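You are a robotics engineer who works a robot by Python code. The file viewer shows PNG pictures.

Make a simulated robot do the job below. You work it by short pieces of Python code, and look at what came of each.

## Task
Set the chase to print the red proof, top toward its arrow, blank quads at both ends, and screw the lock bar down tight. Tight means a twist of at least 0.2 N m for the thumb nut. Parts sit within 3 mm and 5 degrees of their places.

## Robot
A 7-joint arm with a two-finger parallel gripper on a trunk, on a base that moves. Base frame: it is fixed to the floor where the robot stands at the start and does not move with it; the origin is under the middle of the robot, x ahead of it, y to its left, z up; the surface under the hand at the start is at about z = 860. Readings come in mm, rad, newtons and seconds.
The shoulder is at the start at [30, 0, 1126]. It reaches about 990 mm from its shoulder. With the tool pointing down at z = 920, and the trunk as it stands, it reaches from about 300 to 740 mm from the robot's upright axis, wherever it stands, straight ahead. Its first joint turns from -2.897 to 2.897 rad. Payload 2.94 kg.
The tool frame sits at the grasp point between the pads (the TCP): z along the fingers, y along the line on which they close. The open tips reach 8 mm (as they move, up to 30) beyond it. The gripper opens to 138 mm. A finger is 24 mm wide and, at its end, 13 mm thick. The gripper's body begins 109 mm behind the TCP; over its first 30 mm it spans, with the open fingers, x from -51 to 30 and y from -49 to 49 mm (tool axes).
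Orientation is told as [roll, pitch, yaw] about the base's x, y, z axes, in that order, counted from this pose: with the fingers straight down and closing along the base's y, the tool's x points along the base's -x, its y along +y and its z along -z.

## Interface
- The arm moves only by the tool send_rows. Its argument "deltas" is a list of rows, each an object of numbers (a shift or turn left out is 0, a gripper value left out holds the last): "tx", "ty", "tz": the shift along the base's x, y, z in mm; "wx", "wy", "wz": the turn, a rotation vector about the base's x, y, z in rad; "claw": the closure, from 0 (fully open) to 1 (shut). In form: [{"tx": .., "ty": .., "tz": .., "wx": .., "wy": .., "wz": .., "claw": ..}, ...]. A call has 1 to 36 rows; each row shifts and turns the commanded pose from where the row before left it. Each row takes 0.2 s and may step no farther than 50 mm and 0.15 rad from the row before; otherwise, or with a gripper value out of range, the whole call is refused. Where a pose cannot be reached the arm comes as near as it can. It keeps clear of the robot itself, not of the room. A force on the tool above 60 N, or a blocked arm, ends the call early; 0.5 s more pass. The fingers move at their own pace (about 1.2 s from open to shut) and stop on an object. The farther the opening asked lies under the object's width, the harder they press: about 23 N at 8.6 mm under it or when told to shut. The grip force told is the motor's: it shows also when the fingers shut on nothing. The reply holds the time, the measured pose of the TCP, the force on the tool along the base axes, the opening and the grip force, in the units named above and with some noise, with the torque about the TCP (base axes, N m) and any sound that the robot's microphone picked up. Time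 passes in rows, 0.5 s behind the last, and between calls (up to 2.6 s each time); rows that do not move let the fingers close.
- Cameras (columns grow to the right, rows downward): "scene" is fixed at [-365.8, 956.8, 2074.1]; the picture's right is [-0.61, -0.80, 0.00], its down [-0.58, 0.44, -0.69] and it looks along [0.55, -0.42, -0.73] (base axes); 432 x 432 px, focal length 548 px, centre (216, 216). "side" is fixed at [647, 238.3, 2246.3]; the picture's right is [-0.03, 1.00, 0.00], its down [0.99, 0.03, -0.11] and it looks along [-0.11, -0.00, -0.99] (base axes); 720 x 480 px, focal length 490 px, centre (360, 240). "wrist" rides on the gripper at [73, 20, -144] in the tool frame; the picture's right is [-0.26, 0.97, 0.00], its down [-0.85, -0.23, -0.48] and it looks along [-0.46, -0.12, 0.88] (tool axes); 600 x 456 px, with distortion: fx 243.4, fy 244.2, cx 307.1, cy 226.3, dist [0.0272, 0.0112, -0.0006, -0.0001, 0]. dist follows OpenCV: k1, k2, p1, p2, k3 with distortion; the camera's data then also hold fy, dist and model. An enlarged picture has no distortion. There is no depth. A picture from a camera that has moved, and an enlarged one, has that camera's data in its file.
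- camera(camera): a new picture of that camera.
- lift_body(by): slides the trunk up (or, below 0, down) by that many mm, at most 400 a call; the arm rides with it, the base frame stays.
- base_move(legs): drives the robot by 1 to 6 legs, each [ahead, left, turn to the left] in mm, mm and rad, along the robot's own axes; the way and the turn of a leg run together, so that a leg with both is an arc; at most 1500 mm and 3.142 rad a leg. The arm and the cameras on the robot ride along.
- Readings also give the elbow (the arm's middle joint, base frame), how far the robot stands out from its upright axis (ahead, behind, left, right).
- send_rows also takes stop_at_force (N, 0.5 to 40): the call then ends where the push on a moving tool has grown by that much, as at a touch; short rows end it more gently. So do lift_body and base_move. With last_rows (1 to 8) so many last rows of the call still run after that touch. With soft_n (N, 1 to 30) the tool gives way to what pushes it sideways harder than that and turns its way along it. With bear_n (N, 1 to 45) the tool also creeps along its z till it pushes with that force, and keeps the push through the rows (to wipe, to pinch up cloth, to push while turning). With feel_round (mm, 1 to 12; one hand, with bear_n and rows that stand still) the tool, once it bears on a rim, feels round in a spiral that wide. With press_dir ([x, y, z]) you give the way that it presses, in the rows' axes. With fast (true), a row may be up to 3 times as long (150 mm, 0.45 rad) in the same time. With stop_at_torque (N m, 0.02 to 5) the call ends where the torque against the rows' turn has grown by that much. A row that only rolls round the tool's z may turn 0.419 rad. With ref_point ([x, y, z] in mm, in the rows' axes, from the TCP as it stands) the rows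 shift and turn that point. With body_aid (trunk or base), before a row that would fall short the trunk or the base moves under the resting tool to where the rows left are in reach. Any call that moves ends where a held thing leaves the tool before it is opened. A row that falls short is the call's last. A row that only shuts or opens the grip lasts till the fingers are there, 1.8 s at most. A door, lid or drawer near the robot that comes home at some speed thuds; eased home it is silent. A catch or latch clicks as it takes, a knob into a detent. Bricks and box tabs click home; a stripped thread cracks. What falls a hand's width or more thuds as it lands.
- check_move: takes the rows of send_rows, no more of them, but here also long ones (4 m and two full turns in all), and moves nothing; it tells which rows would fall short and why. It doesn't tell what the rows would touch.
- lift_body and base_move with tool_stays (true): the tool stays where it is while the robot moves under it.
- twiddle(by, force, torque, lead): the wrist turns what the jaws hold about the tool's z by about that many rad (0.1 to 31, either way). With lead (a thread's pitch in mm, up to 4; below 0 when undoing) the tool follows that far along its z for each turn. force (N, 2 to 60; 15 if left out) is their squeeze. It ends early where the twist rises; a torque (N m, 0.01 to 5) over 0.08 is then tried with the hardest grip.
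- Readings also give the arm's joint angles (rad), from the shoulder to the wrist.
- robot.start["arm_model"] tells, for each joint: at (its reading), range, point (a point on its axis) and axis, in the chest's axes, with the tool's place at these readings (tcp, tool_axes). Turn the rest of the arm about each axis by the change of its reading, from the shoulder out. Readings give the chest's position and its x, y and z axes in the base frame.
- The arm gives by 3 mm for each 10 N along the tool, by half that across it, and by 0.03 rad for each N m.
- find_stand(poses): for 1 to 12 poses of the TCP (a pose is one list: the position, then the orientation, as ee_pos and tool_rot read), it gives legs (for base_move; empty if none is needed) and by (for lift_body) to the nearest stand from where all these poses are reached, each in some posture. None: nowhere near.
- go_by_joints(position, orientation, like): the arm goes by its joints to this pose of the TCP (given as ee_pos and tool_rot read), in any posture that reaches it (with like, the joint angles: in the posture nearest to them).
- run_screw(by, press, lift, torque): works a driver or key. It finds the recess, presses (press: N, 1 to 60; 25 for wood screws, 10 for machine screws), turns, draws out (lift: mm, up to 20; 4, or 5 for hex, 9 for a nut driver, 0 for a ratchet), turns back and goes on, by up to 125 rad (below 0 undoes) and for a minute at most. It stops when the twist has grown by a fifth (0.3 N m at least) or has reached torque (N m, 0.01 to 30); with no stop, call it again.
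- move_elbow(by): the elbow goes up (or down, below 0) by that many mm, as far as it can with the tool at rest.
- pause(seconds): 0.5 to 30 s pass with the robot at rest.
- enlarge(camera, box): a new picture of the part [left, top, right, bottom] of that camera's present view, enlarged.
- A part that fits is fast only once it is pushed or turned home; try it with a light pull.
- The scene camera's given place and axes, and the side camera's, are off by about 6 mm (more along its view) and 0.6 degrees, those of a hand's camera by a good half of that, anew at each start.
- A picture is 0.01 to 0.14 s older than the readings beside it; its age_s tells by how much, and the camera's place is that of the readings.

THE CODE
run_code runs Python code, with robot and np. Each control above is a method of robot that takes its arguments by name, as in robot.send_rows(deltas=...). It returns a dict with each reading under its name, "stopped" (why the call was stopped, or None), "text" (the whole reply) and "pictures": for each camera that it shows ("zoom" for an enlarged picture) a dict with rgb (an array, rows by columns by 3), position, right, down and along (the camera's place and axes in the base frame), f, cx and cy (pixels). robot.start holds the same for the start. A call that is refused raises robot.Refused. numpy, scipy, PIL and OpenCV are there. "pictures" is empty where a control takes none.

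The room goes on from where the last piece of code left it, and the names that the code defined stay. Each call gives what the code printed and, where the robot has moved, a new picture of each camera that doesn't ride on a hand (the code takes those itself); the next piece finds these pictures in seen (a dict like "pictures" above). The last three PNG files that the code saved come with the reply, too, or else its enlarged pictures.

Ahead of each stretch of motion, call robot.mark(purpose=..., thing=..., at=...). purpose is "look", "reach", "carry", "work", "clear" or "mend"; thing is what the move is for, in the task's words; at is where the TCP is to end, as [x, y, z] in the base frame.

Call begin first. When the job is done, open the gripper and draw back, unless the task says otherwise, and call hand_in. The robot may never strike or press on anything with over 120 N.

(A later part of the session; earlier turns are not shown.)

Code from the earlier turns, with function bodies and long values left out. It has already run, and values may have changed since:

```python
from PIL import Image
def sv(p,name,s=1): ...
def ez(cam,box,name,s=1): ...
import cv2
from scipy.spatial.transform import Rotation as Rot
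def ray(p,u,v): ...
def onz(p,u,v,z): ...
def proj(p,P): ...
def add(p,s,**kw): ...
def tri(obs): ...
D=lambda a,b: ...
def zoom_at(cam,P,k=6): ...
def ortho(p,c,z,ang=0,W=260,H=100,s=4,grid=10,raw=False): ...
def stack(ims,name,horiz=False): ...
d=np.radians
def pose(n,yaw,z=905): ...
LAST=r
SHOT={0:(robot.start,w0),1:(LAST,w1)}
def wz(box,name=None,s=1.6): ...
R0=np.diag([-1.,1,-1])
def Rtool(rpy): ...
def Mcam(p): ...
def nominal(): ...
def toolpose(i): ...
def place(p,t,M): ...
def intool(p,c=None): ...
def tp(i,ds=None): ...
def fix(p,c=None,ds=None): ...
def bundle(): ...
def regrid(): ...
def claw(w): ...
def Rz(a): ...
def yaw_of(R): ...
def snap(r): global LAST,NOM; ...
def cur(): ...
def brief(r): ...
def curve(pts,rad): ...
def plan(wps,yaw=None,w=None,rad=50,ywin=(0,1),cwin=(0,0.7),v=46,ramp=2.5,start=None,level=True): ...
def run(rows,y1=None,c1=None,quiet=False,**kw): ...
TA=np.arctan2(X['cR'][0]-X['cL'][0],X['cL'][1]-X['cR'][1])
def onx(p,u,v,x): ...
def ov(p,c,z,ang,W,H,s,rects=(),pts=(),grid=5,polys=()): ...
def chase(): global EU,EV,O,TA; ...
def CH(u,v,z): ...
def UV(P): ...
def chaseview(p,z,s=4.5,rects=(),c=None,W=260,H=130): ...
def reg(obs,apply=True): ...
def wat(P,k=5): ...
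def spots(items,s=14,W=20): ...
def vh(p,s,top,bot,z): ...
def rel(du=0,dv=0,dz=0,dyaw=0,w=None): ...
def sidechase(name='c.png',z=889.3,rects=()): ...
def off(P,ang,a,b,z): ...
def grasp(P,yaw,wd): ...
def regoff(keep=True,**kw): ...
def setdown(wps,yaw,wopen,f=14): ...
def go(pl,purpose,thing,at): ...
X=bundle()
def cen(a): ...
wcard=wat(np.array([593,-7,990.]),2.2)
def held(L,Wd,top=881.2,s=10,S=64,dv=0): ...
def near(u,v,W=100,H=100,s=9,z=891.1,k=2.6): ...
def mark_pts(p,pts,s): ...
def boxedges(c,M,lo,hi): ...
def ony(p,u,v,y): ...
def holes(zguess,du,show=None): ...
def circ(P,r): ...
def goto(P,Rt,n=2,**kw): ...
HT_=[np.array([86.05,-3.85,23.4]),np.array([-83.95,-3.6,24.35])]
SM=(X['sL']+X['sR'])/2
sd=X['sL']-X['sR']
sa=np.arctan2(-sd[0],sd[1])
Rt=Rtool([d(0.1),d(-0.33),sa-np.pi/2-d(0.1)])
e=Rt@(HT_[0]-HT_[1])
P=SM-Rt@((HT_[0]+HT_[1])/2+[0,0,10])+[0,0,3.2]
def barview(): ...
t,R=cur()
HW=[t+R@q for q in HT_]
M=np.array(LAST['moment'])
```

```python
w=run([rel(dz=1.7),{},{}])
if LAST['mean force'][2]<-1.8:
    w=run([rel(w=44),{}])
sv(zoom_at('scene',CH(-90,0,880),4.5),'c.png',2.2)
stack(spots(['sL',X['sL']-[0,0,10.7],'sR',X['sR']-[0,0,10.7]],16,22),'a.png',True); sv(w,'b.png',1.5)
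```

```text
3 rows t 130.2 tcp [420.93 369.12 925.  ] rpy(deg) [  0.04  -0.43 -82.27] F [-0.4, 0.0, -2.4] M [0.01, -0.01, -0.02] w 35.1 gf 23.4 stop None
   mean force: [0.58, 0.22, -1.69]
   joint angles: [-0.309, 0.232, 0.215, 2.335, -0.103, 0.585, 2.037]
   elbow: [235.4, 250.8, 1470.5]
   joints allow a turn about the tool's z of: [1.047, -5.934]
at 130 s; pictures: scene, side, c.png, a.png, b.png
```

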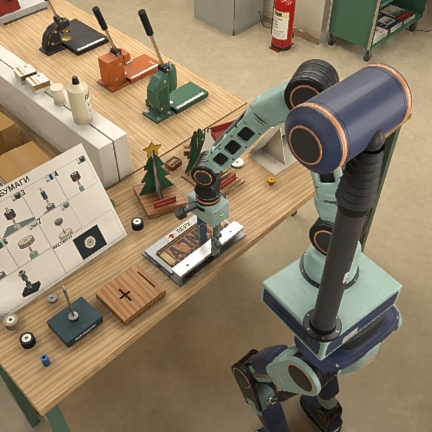

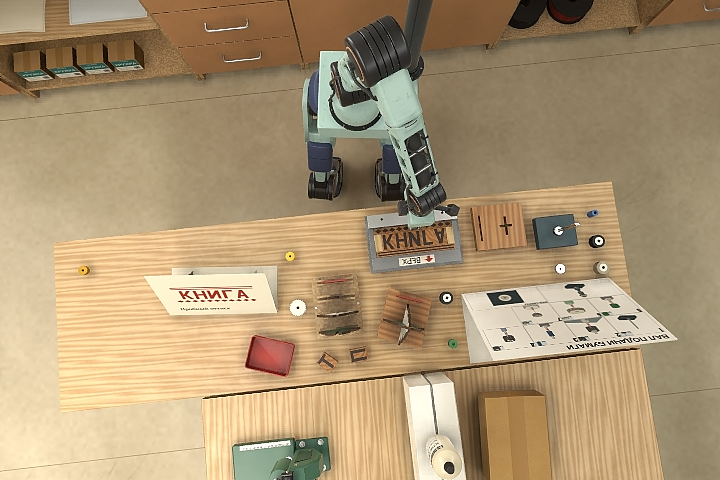

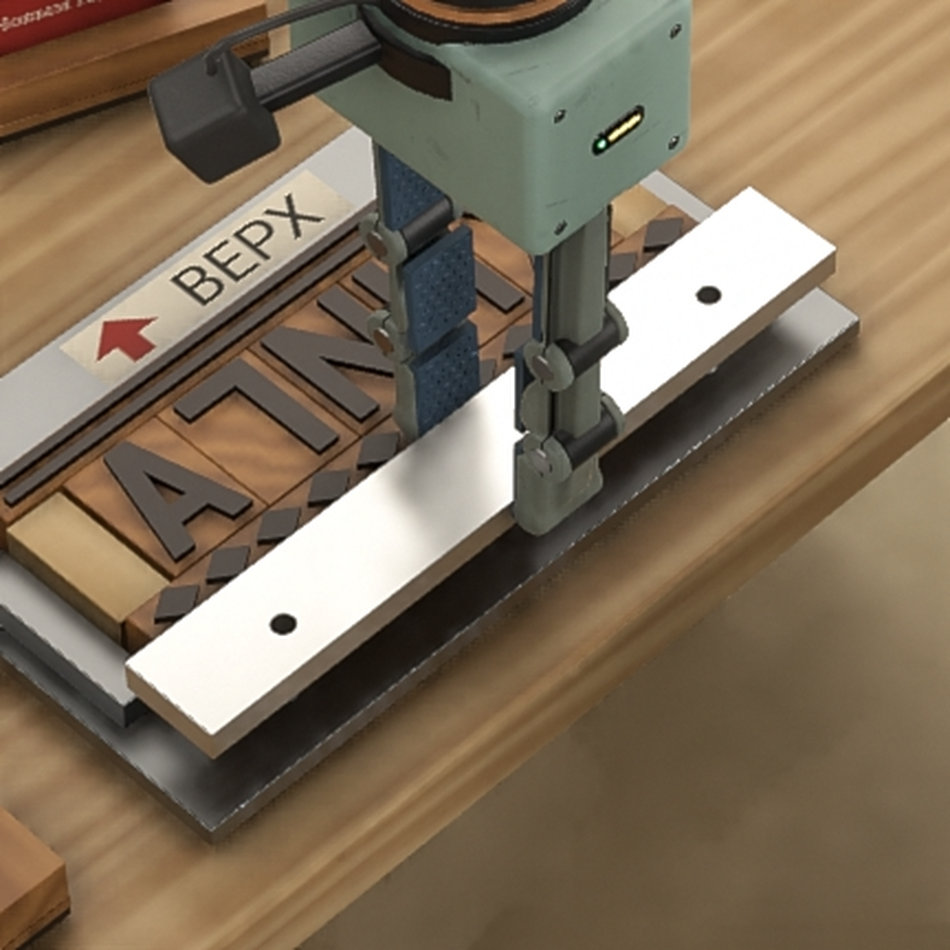

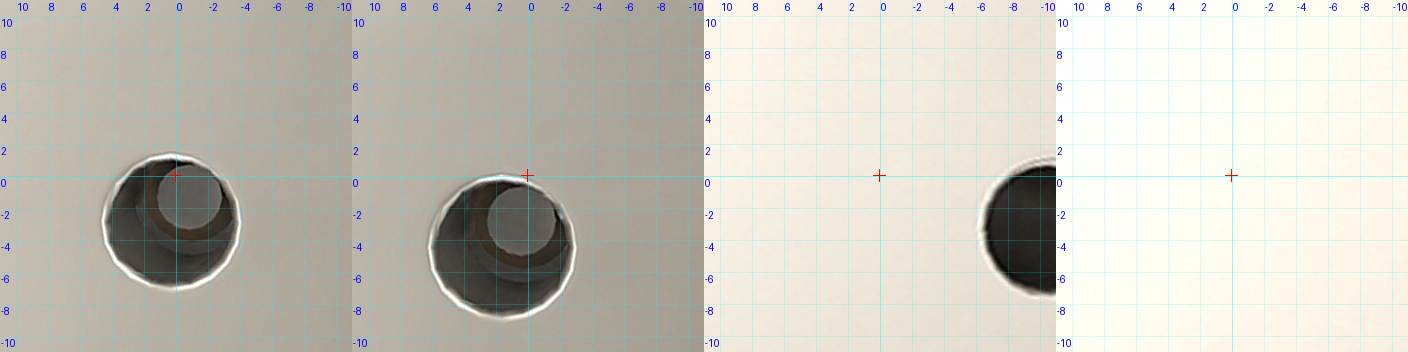

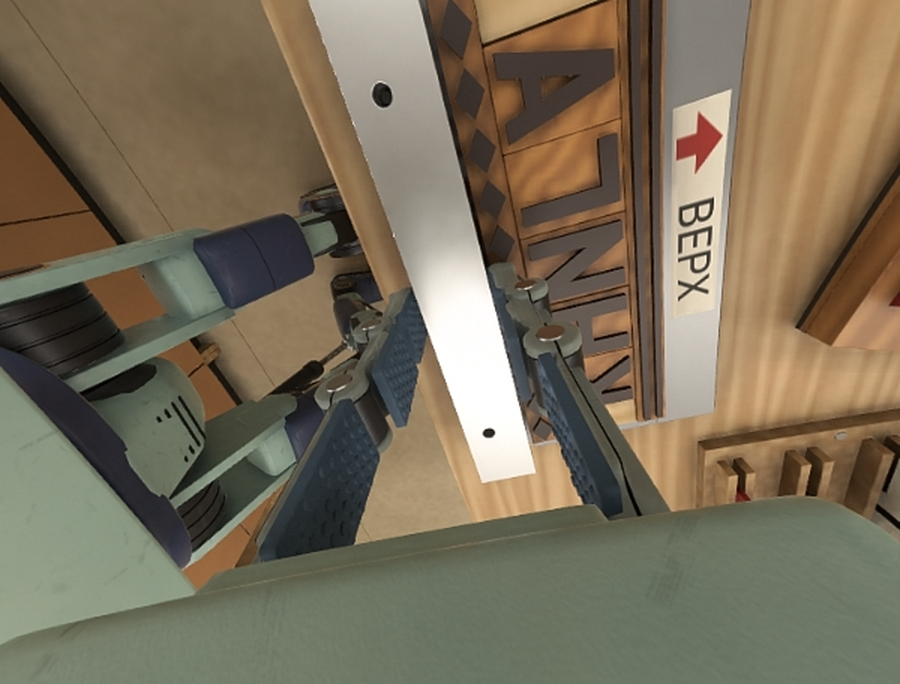

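```python
t,R=cur(); HW=[t+R@q for q in HT_]; print(UV(t),[UV(q)-UV(X[n]) for q,n in zip(HW,('sL','sR'))]); barview()
```

```text
[-101.22   -1.5   925.  ] [array([-1.49, -0.88, 10.1 ]), array([-1.73, -0.95, 10.41])]
at 130 s; pictures: a.png, b.png
```

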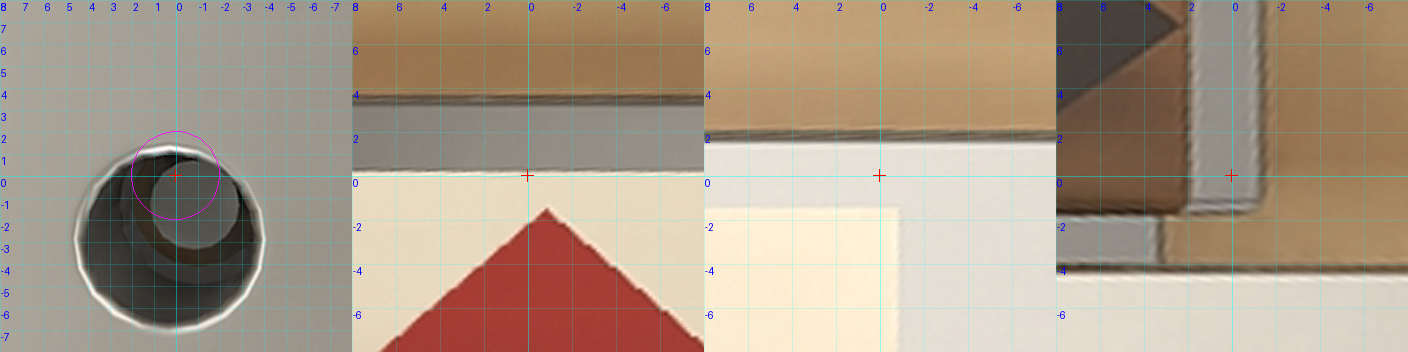

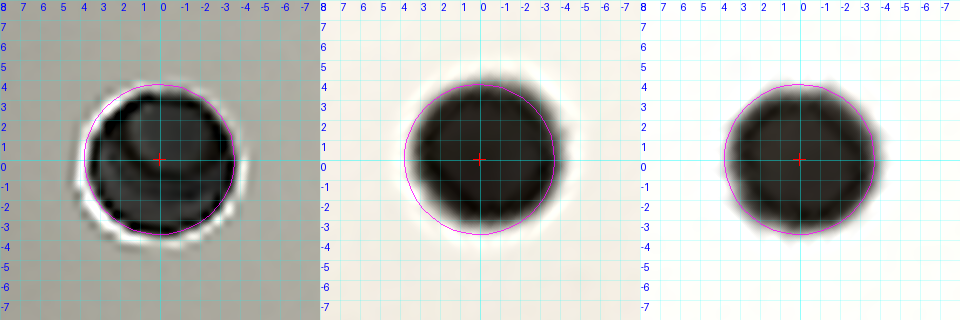

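```python
w=run([rel(0.2,0,0.05),{},{},rel(w=43),{}])
sv(zoom_at('scene',CH(-90,0,880),4.5),'c.png',2.2)
stack(spots([X['sL']-[0,0,10.7],X['sR']-[0,0,10.7]],12,50),'a.png',True)
```

```text
5 rows t 131.5 tcp [422.37 368.46 924.91] rpy(deg) [  0.07  -0.43 -82.27] F [-0.5, 0.4, -0.2] M [0.01, 0.0, -0.01] w 42.8 gf 0.1 stop None
   mean force: [-0.04, -0.31, -0.93]
   joint angles: [-0.307, 0.234, 0.213, 2.334, -0.103, 0.585, 2.035]
   elbow: [239.4, 250.9, 1469.5]
   joints allow a turn about the tool's z of: [1.047, -5.934]
at 132 s; pictures: scene, side, c.png, a.png
```

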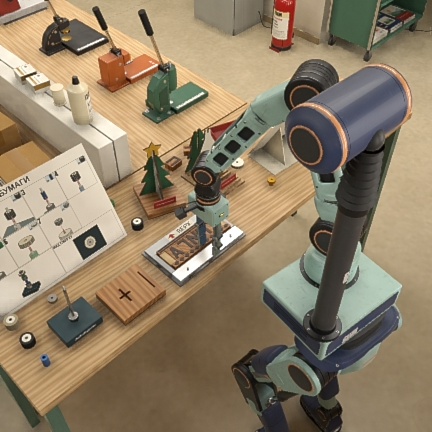

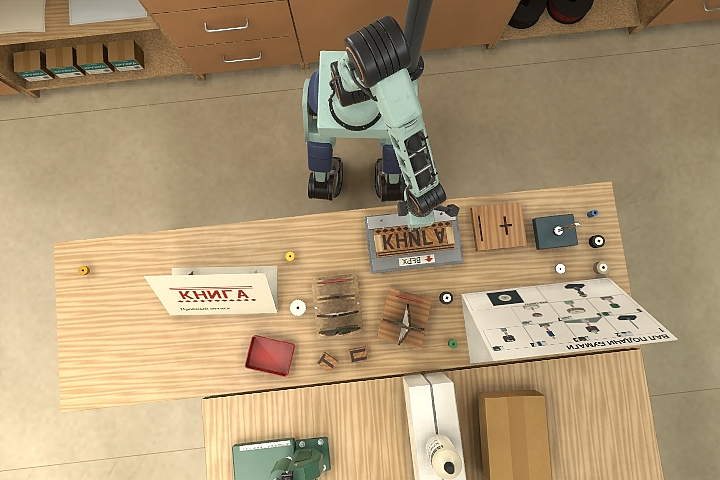

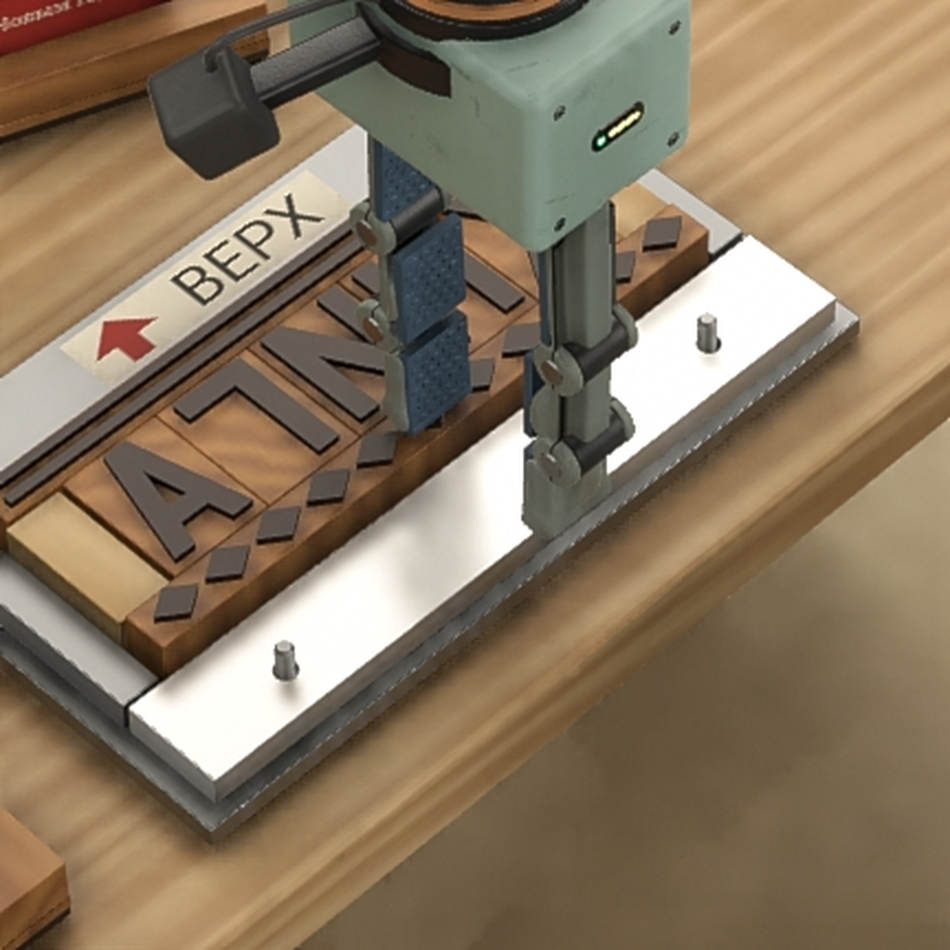

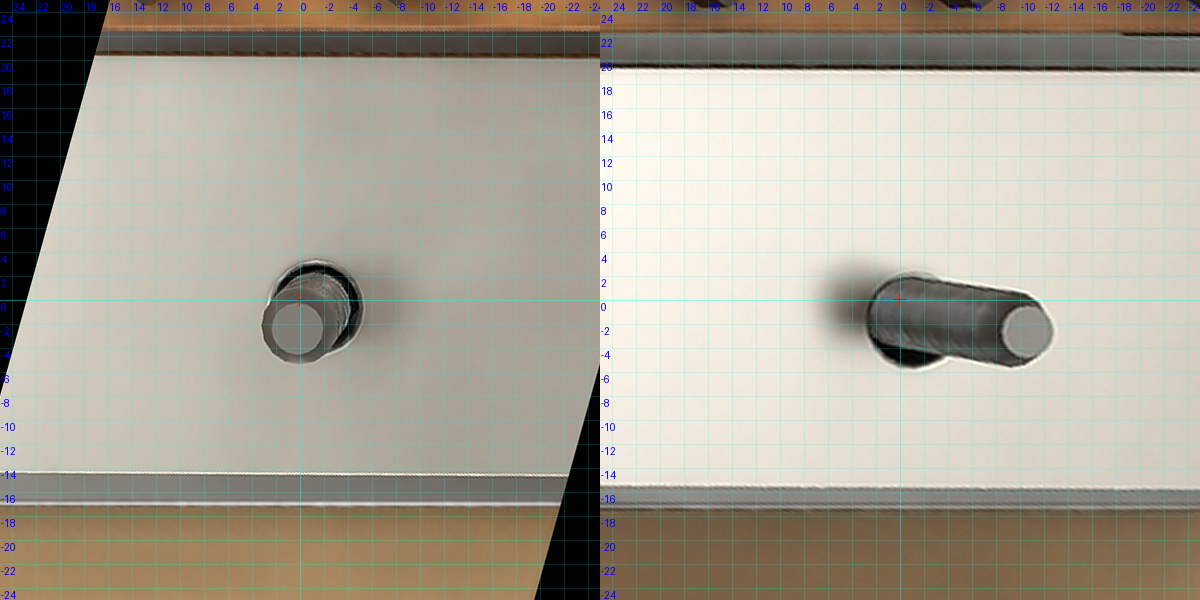

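```python
print(X['n1'],X['n2'], onz(fix(wcard),733/1.5,187/1.5,X['n1'][2]))
t,R=cur(); h=X['n1'].copy(); h[2]=934; YN=d(113)
w=go(plan([t+[0,0,50],h+[0,0,41],h],YN,38,rad=[28,28],ywin=(0.05,0.9),cwin=(0.1,0.5),v=44),'reach','thumb nut',[h[0],h[1],907])
def nutlook(P,name='a.png',S=40,s=18):
    im=ov(wat(P,5),P,P[2],TA,S,S,s,[],[P],2,[circ(P,13),circ(P,3.2)])
    if name: im.save(name)
    return im
nutlook(X['n1']); sidechase(z=880.2,rects=[(CH(-99.7,0.3,0),TA,35,249)])
```

```text
[537.63  32.34 883.58] [ 590.19 -544.56  883.57] [538.17  32.37 883.58]
28 rows t 137.5 tcp [538.99  32.49 932.71] rpy(deg) [  0.16  -0.16 113.22] F [0.2, 0.0, -0.1] M [0.0, 0.03, 0.01] w 37.7 gf 0.0 stop None
   joint angles: [0.614, 0.454, 0.253, 1.955, -0.161, 0.757, -2.246]
   elbow: [290.0, 109.5, 1435.8]
   joints allow a turn about the tool's z of: [6.283, -1.571]
at 138 s; pictures: scene, side, a.png, c.png
```

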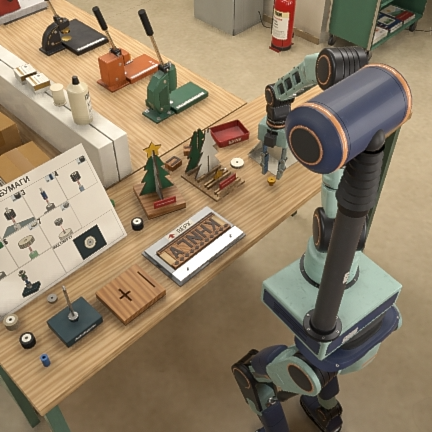

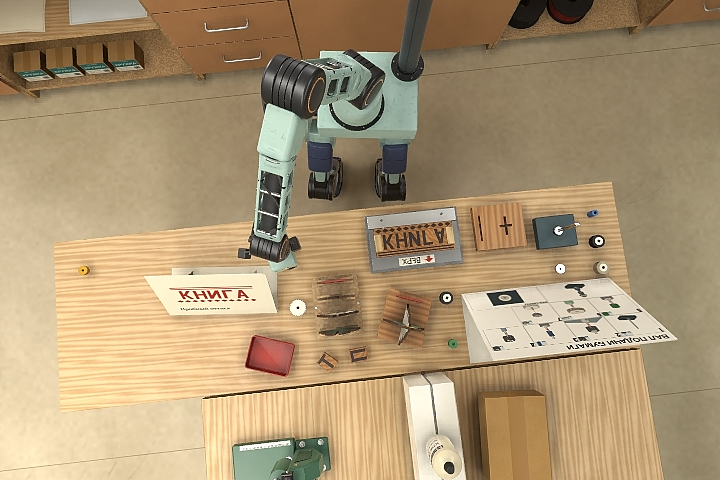

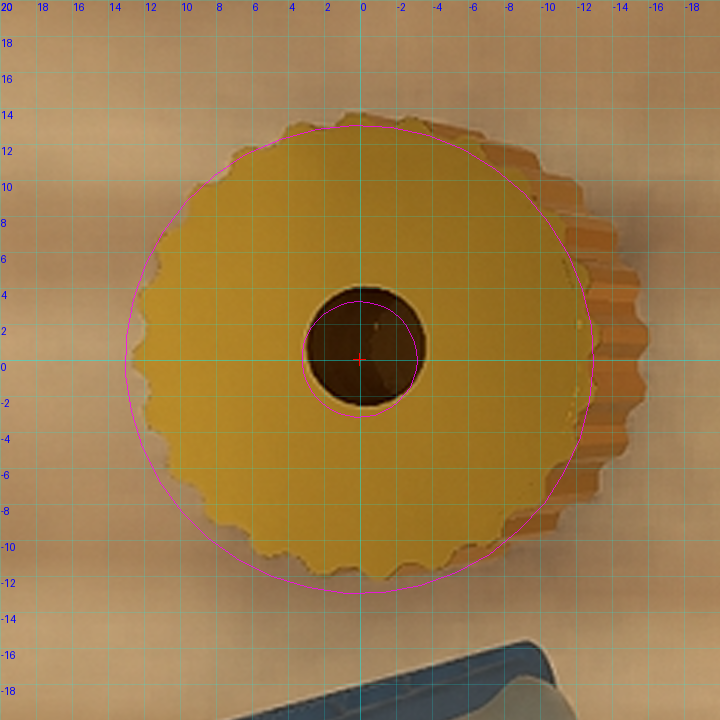

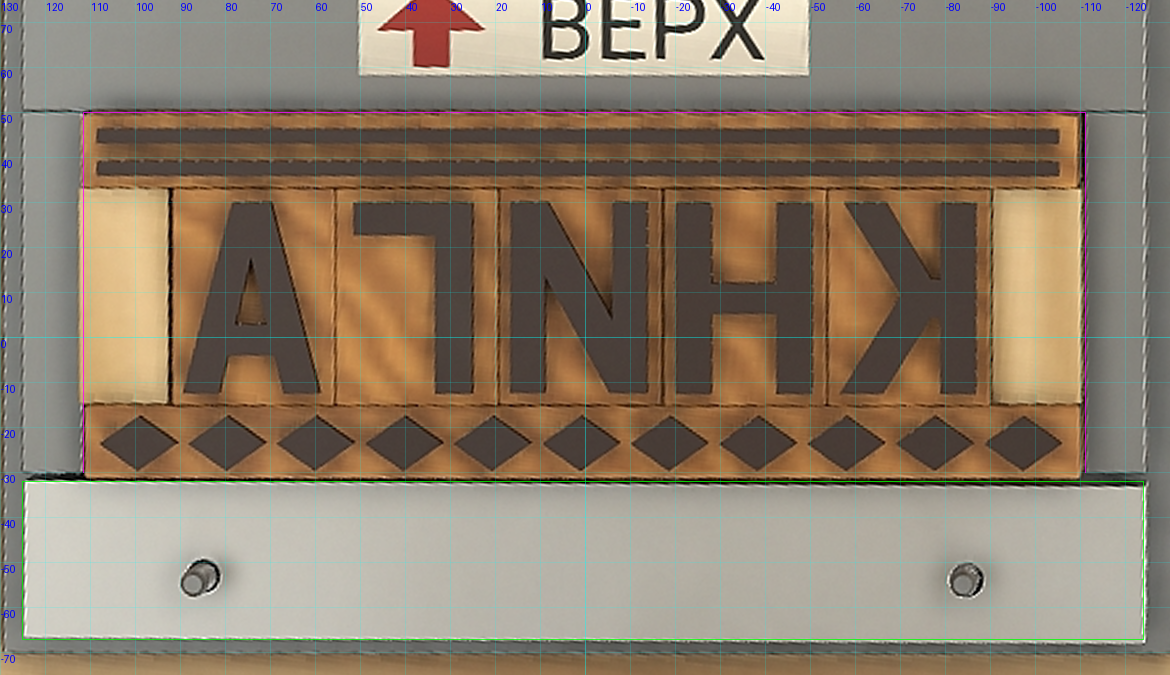

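```python
g=off(X['n1'],TA,0.75,-0.35,906.8)
w=grasp(g,YN,25.5); ZP=(cur()[0][2]+906.8)/2
assert 22<LAST['width']<27 and np.linalg.norm(LAST['wrist_force'])<4
def nutinhand(depth,name=None):
    t,R=cur(); P=t+R@[0,0,depth]; p=wat(P,6); s=16; W=16
    im=ortho(p,P,P[2],TA,W,W,s,raw=True); gr=im[...,0]; th=(gr<0.6*np.median(gr)).astype(np.uint8); n,lab,st,ce=cv2.connectedComponentsWithStats(th)
    k=1+np.argmax(st[1:,4]); cn=max(cv2.findContours((lab==k).astype(np.uint8),cv2.RETR_EXTERNAL,cv2.CHAIN_APPROX_NONE)[0],key=len)
    (x,y),(a,b),_=cv2.fitEllipse(cv2.convexHull(cn)); Q=P+(W/2-(y+.5)/s)*EU+(W/2-(x+.5)/s)*EV
    if name: nutlook(Q,name,s=14)
    print('nut hole',a/s,b/s,'in tool',R.T@(Q-t)); return R.T@(Q-t)
ND=ZP-883.6; NT=nutinhand(ND)
t,R=cur(); h=X['sL'].copy(); h[2]=ZP+36; YS=d(200)
w=go(plan([t+[0,0,68],h+[0,0,30],h],YS,rad=[30,24],ywin=(0.2,0.9),v=42),'carry','thumb nut',[h[0],h[1],ZP+30])
NT=nutinhand(ND,'c.png'); t,R=cur(); print(UV(t),UV(t+R@(NT+[0,0,23.4]))); sv(w,'b.png',1.5)
stack(spots(['rLo','pNL','rRo','sR','pNR',CH(0,124.8,879.9)]),'a.png',True)
```

```text
5 rows t 139.1 tcp [537.5   31.34 907.58] rpy(deg) [ -0.04   0.22 112.62] F [0.1, -0.3, -1.2] M [0.02, 0.03, -0.02] w 25.1 gf 19.4 stop None
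   mean force: [-0.17, 0.07, 0.06]
   joint angles: [0.602, 0.497, 0.237, 1.977, -0.183, 0.684, -2.218]
   elbow: [298.3, 101.9, 1426.9]
   joints allow a turn about the tool's z of: [6.283, -1.571]
nut hole 6.600532054901123 6.653933048248291 in tool [-0.09  0.02 23.59]
18 rows t 143.2 tcp [404.78 455.87 943.33] rpy(deg) [  -0.3     0.04 -159.74] F [-0.7, -0.4, -0.2] M [0.01, 0.01, -0.02] w 25.1 gf 20.0 stop None
   joint angles: [-0.047, 0.344, 0.766, 2.208, -0.358, 0.712, -2.44]
   elbow: [274.5, 239.1, 1458.8]
   joints allow a turn about the tool's z of: [6.283, -1.222]
Traceback (most recent call last):
  File "code62", line 15, in <module>
    NT=nutinhand(ND,'c.png'); t,R=cur(); print(UV(t),UV(t+R@(NT+[0,0,23.4]))); sv(w,'b.png',1.5)
  File "code62", line 9, in nutinhand
    (x,y),(a,b),_=cv2.fitEllipse(cv2.convexHull(cn)); Q=P+(W/2-(y+.5)/s)*EU+(W/2-(x+.5)/s)*EV
                  ~~~~~~~~~~~~~~^^^^^^^^^^^^^^^^^^^^
cv2.error: OpenCV(4.12.0) /io/opencv/modules/imgproc/src/shapedescr.cpp:361: error: (-201:Incorrect size of input array) There should be at least 5 points to fit the ellipse in function 'fitEllipseNoDirect'
at 143 s; pictures: scene, side, 444_zoom.png, 448_zoom.png
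```

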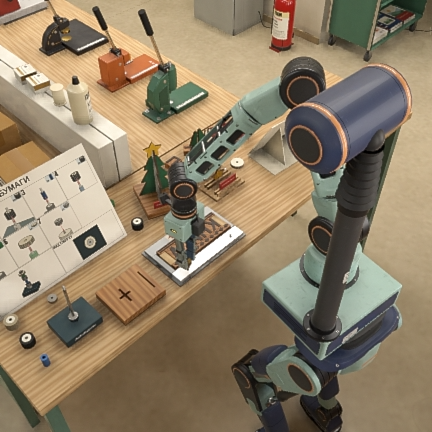

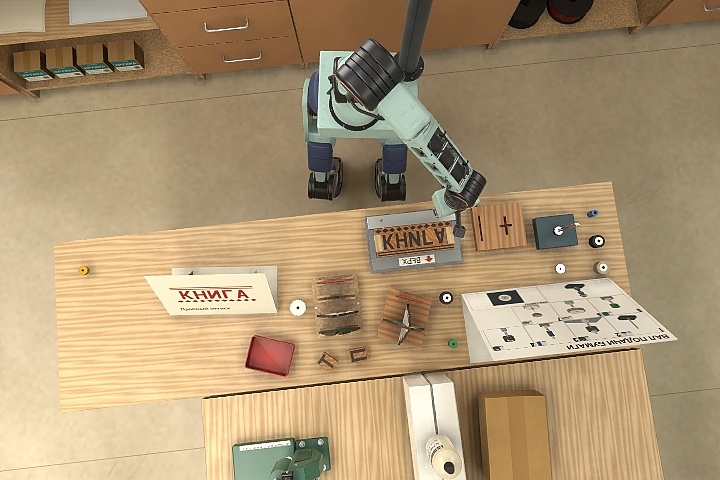

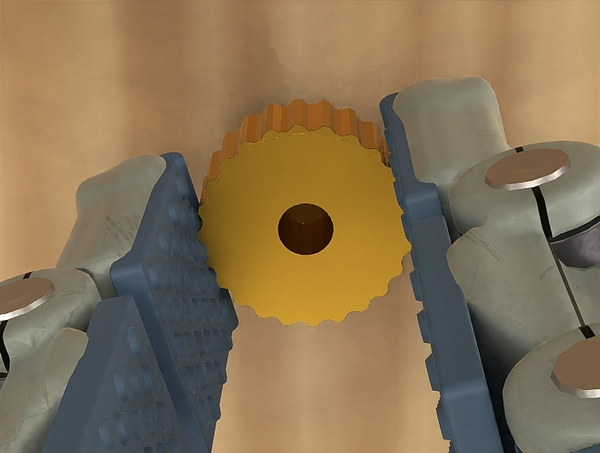

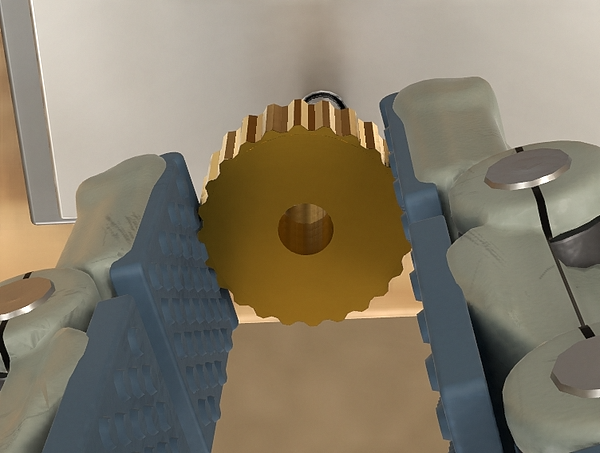

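```python
t,R=cur(); print(UV(t),UV(t+R@(NT+[0,0,23.4])),UV(X['sL'])); sv(w,'b.png',1.5)
stack(spots(['rLo','pNL','rRo','sR','pNR',CH(0,124.8,879.9)],20,14),'a.png',True)
sv(zoom_at('scene',X['sL']+[0,0,10],8),'c.png',2)
```

```text
[-105.33   86.64  943.33] [-105.43   86.85  896.34] [-103.34   85.26  890.86]
at 143 s; pictures: b.png, a.png, c.png
```

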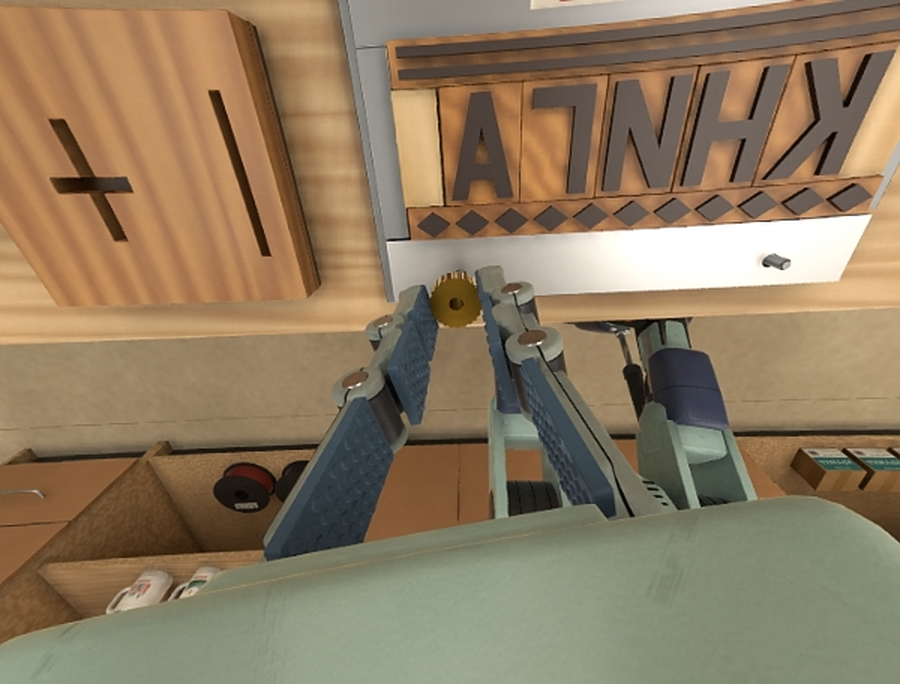

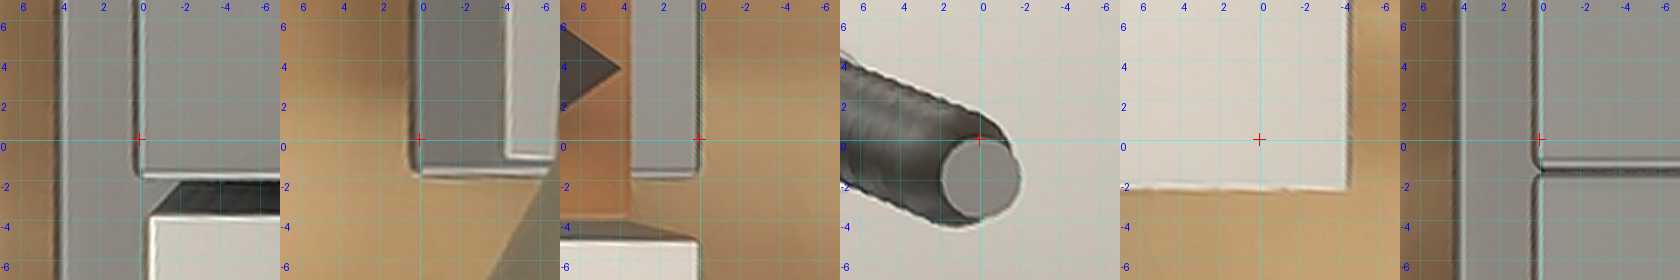

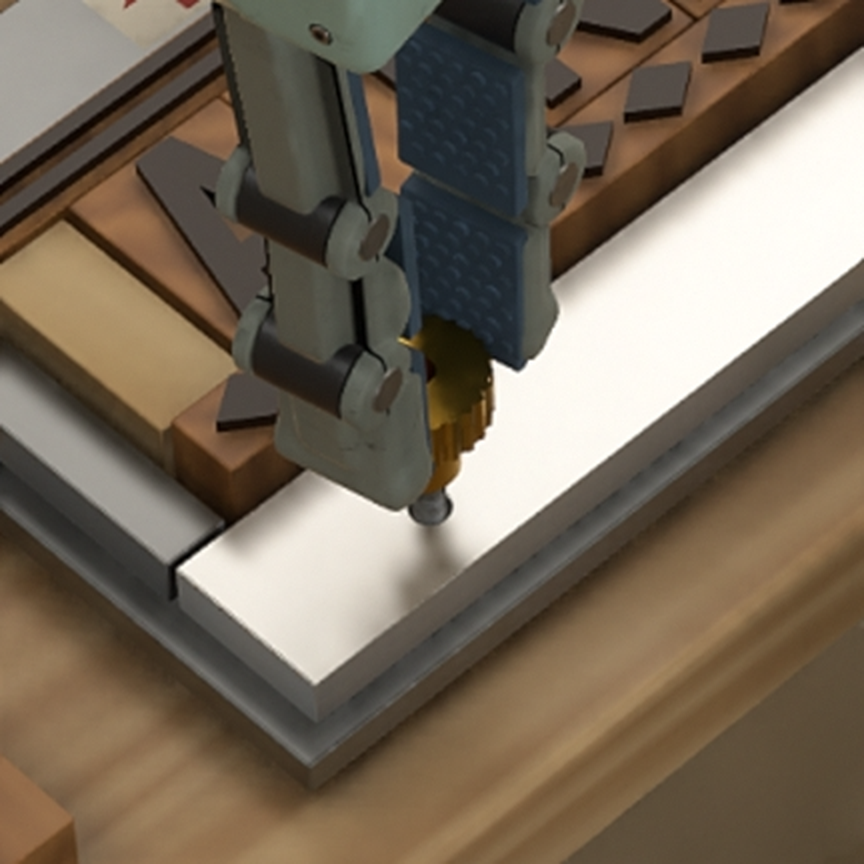

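```python
regoff(keep=False,rLo=(-1.9,0.2),pNL=(-1.9,0.5),sR=(-1.95,-0.05),rRo=(-1.9,0.0))
t,R=cur(); Rt=Rz(yaw_of(R))@R0; P=X['sL']-Rt@(NT+[0,0,23.4])+[0,0,2.0]; print('tip-level TCP z',P[2]-2)
w=run(goto(P,Rt)+[rel(dz=-1.0)]*7+[{}],stop_at_force=4)
t,R=cur(); print(UV(t),UV(t+R@(NT+[0,0,23.4])))
stack(spots(['rLo','pNL','rRo','sR'],20,14),'a.png',True)
stack([Image.fromarray(zoom_at('scene',X['sL']+[0,0,10],8)['rgb']).resize((700,700),Image.LANCZOS),Image.fromarray(wat(t+R@NT,6)['rgb'])],'c.png',True)
```

```text
reg [ 1.72  0.06 -0.39] [-0.55 -0.88  0.47] max res 2.872120391559134
tcp in chase [-103.62   86.46  942.94] yaw-TA -167.5908070519712
tip-level TCP z 937.8470978294104
delta [ 0.51 -1.1  -3.09] [-0.27 -0.01 -0.  ]
10 rows t 145.5 tcp [408.02 454.32 933.24] rpy(deg) [   0.47   -0.17 -159.72] F [0.5, -0.3, -0.4] M [0.02, 0.01, -0.01] w 25.1 gf 19.5 stop None
   joint angles: [-0.075, 0.37, 0.74, 2.208, -0.398, 0.7, -2.405]
   elbow: [279.9, 242.8, 1458.0]
   joints allow a turn about the tool's z of: [6.283, -1.222]
[-102.33   84.65  933.24] [-102.46   84.21  886.25]
at 146 s; pictures: scene, side, a.png, c.png
```

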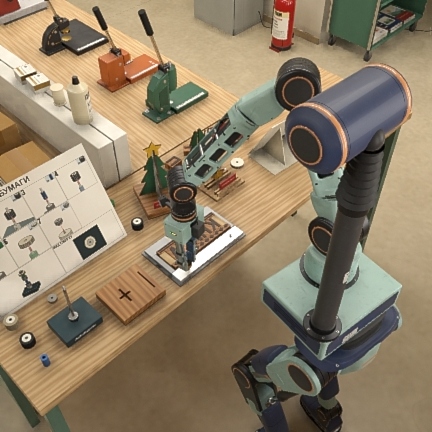

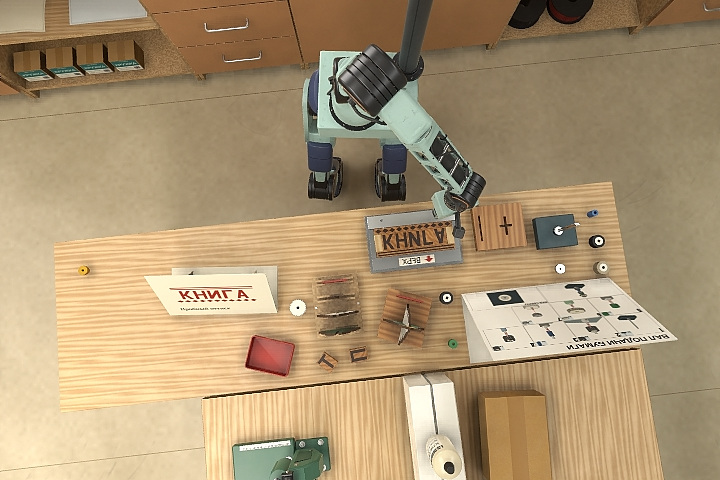

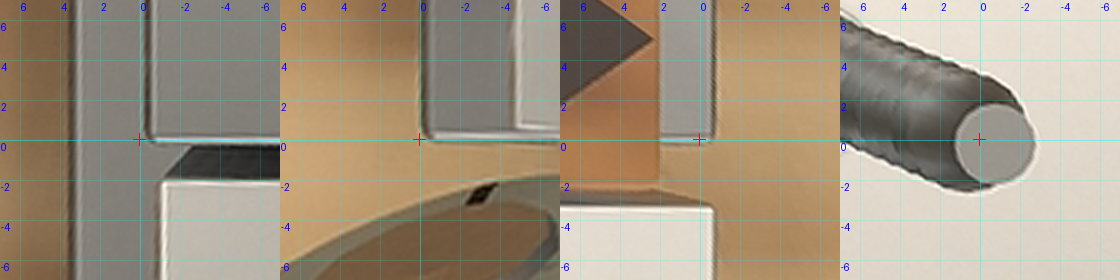

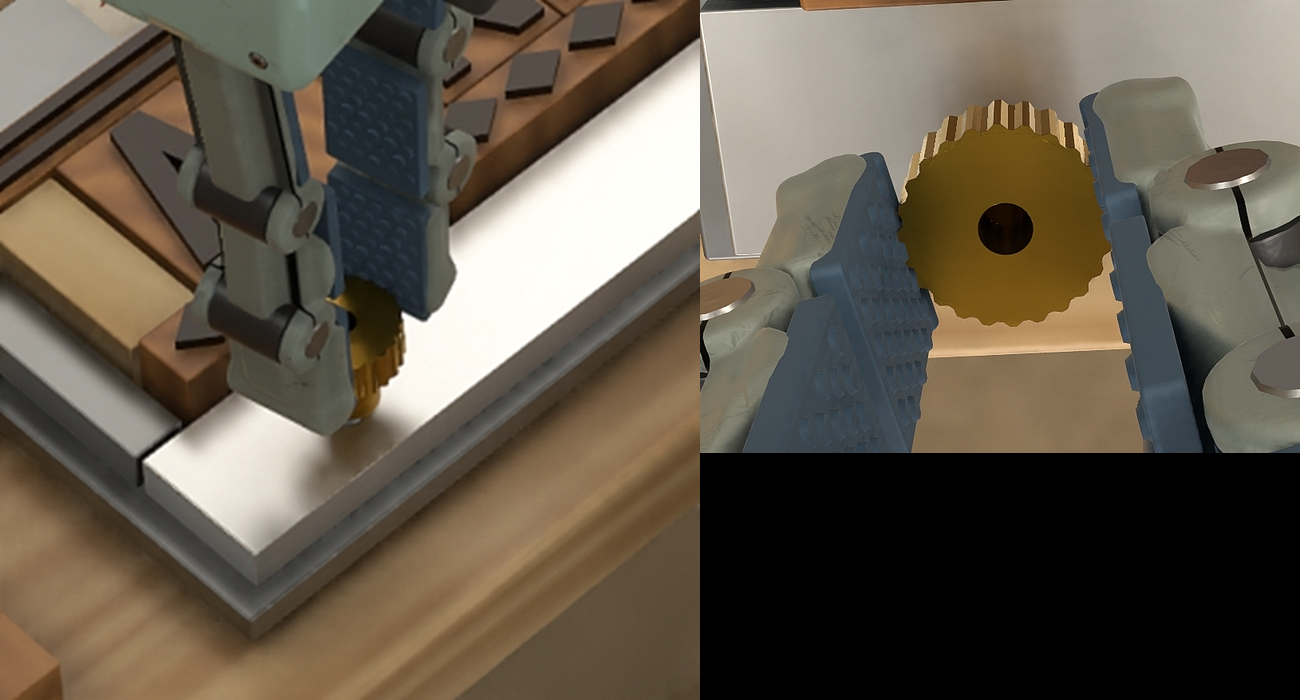

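```python
regoff(keep=False,rLo=(-0.15,-0.35),pNL=(-0.05,-0.2),sR=(-0.2,-0.75),rRo=(-0.15,-0.7))
t,R=cur(); Rt=Rz(yaw_of(R))@R0; P=X['sL'].copy(); P[2]=t[2]-0.8
w=run(goto(P,Rt,1)+[rel(dz=-0.8)]*7+[{}],stop_at_force=4)
t,R=cur(); print(UV(t),UV(t+R@(NT+[0,0,23.4])))
def nutview(st='sL',marks=('rLo','pNL','rRo','sR')):
    t,R=cur(); stack(spots(list(marks),20,14),'a.png',True)
    stack([Image.fromarray(zoom_at('scene',X[st]+[0,0,10],8)['rgb']).resize((700,700),Image.LANCZOS),Image.fromarray(wat(t+R@NT,6)['rgb']).resize((927,700),Image.LANCZOS)],'c.png',True)
nutview()
```

```text
reg [-0.04  0.37 -0.33] [ 0.01 -0.03  0.3 ] max res 0.9109038190058527
tcp in chase [-102.32   85.03  932.9 ] yaw-TA -167.5808532982153
delta [-1.04  0.09 -0.8 ] [0.49 0.01 0.  ]
9 rows t 146.6 tcp [406.1  453.07 932.25] rpy(deg) [  -0.16    0.06 -159.79] F [0.5, -2.3, 0.7] M [-0.06, -0.03, -0.01] w 25.0 gf 19.1 stop stopped in row 3: the force on the tool changed by as much as was asked; the commanded pose now lies on the row's line, as far along as the tool got
   joint angles: [-0.066, 0.368, 0.744, 2.217, -0.393, 0.684, -2.412]
   elbow: [279.8, 242.2, 1453.3]
   joints allow a turn about the tool's z of: [6.283, -1.222]
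   stopped in row 3: the force on the tool changed by as much as was asked; the commanded pose now lies on the row's line, as far along as the tool got
[-104.41   83.68  932.25] [-104.46   83.78  885.26]
at 147 s; pictures: scene, side, a.png, c.png
```

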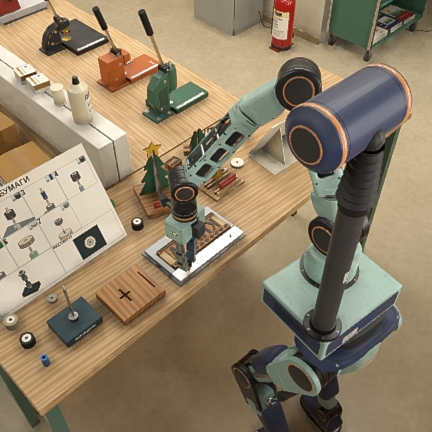

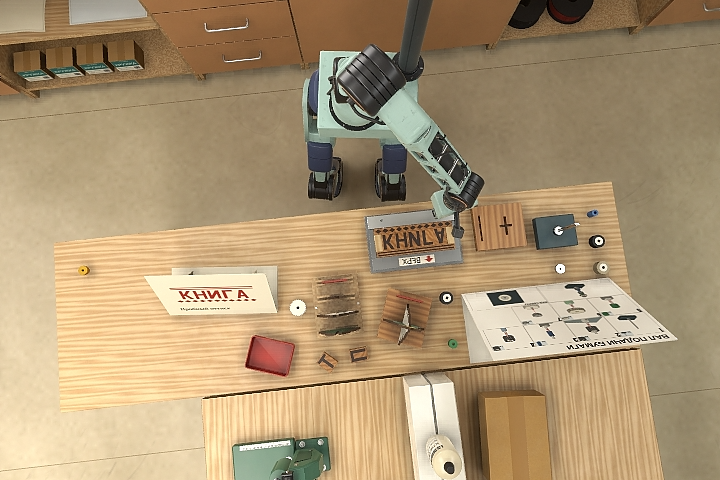

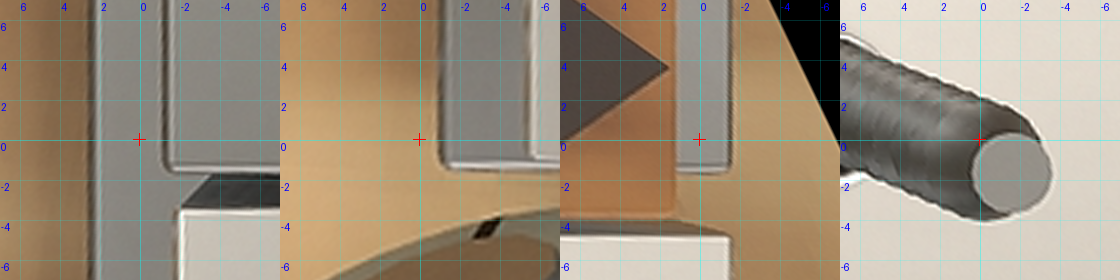

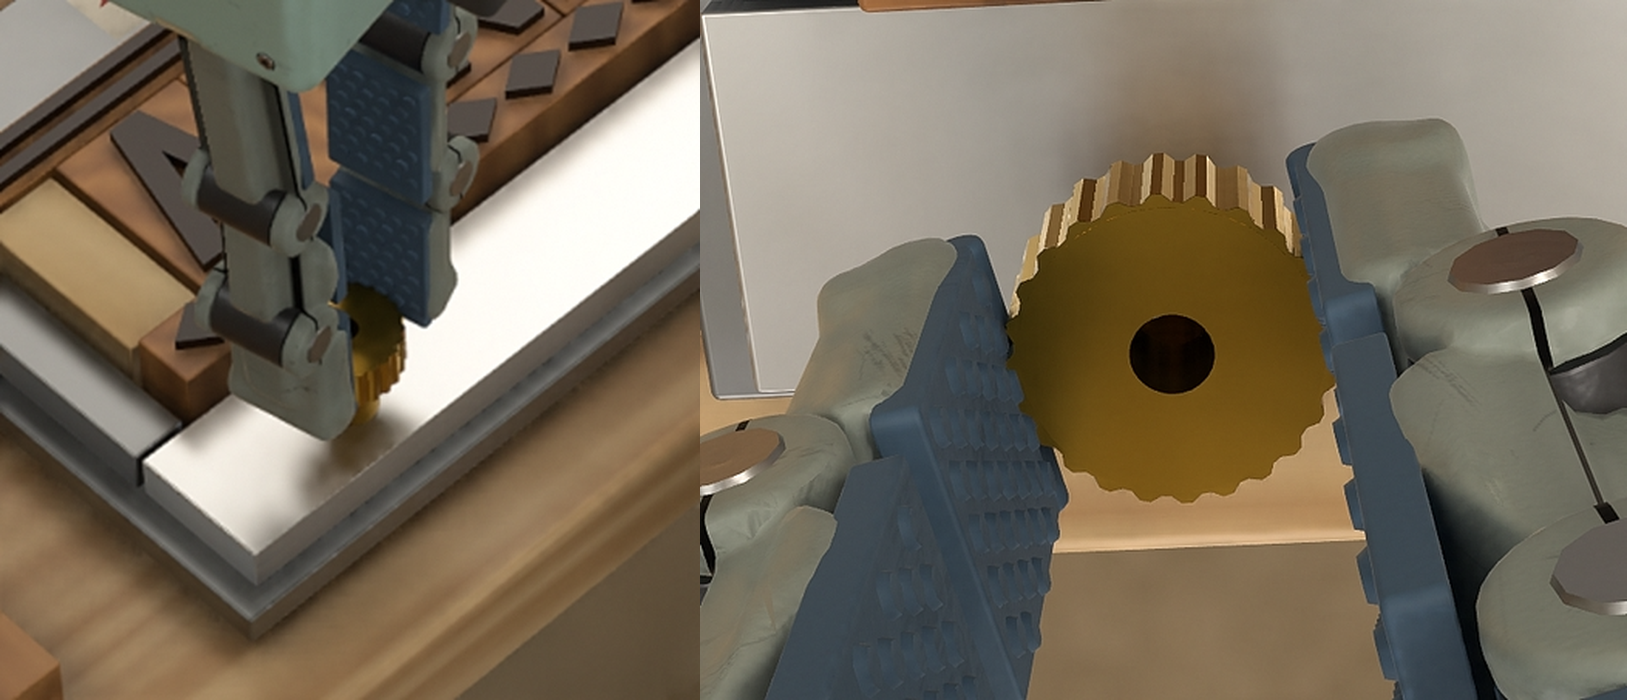

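```python
regoff(keep=False,rLo=(-1.7,-1.25),pNL=(-1.55,-1.05),sR=(-1.7,-1.6),rRo=(-1.7,-1.5))
t0,R=cur(); raw0=toolpose(max(SHOT))[0]
robot.mark(purpose='work',thing='thumb nut',at=[float(X['sL'][0]),float(X['sL'][1]),927.0])
rows=[rel(-0.3,0,dyaw=-0.12),rel(dyaw=-0.28)]+[rel(dyaw=-0.4)]*11+[rel(dyaw=-0.28),rel(dyaw=-0.12)]
w=run(rows,YS-5.2,bear_n=4,stop_at_torque=0.25)
print(LAST['text']); print('dz',toolpose(max(SHOT))[0]-raw0, UV(cur()[0]))
nutview(marks=('rLo','pNL','arrow','sR'))
```

```text
reg [ 1.31  1.45 -0.32] [-0.05 -0.65  0.44] max res 2.4145765064997495
tcp in chase [-102.91   84.94  931.93] yaw-TA -167.64402428309563
15 rows t 150.3 tcp [405.95 454.39 931.34] rpy(deg) [ -0.05   0.01 -97.67] F [2.4, -1.3, 1.5] M [-0.05, 0.04, -0.01] w 24.6 gf 19.5 stop None
   joint angles: [-1.002, 0.3, -0.309, 2.217, 0.152, 0.646, 2.286]
   elbow: [212.2, 320.2, 1461.1]
   joints allow a turn about the tool's z of: [1.571, -6.283]
time: 150.3
ee_pos: [406.1, 455.0, 931.2]
tool_rot: [-0.001, 0.0, -1.704]
wrist_force: [2.4, -1.3, 1.5]
moment: [-0.05, 0.04, -0.01]
width: 24.6
gripper_force: 19.5
joint angles: [-1.002, 0.3, -0.309, 2.217, 0.152, 0.646, 2.286]
elbow: [212.2, 320.2, 1461.1]
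joints allow a turn about the tool's z of: [1.571, -6.283]
trunk travel left (down, up): [-348.0, 105.0]
robot x, y, heading: [99.8, 207.8, -0.0]
stands out: [362.0, 283.0, 339.0, 283.0]
chest position: [98.2, 209.0, 1128.7]
chest axes: [[1.0, -0.0017, -0.0001], [0.0017, 1.0, 0.0002], [0.0001, -0.0002, 1.0]]
dz [-0.15  1.32 -0.91] [-104.37   85.01  931.34]
at 150 s; pictures: scene, side, a.png, c.png
```

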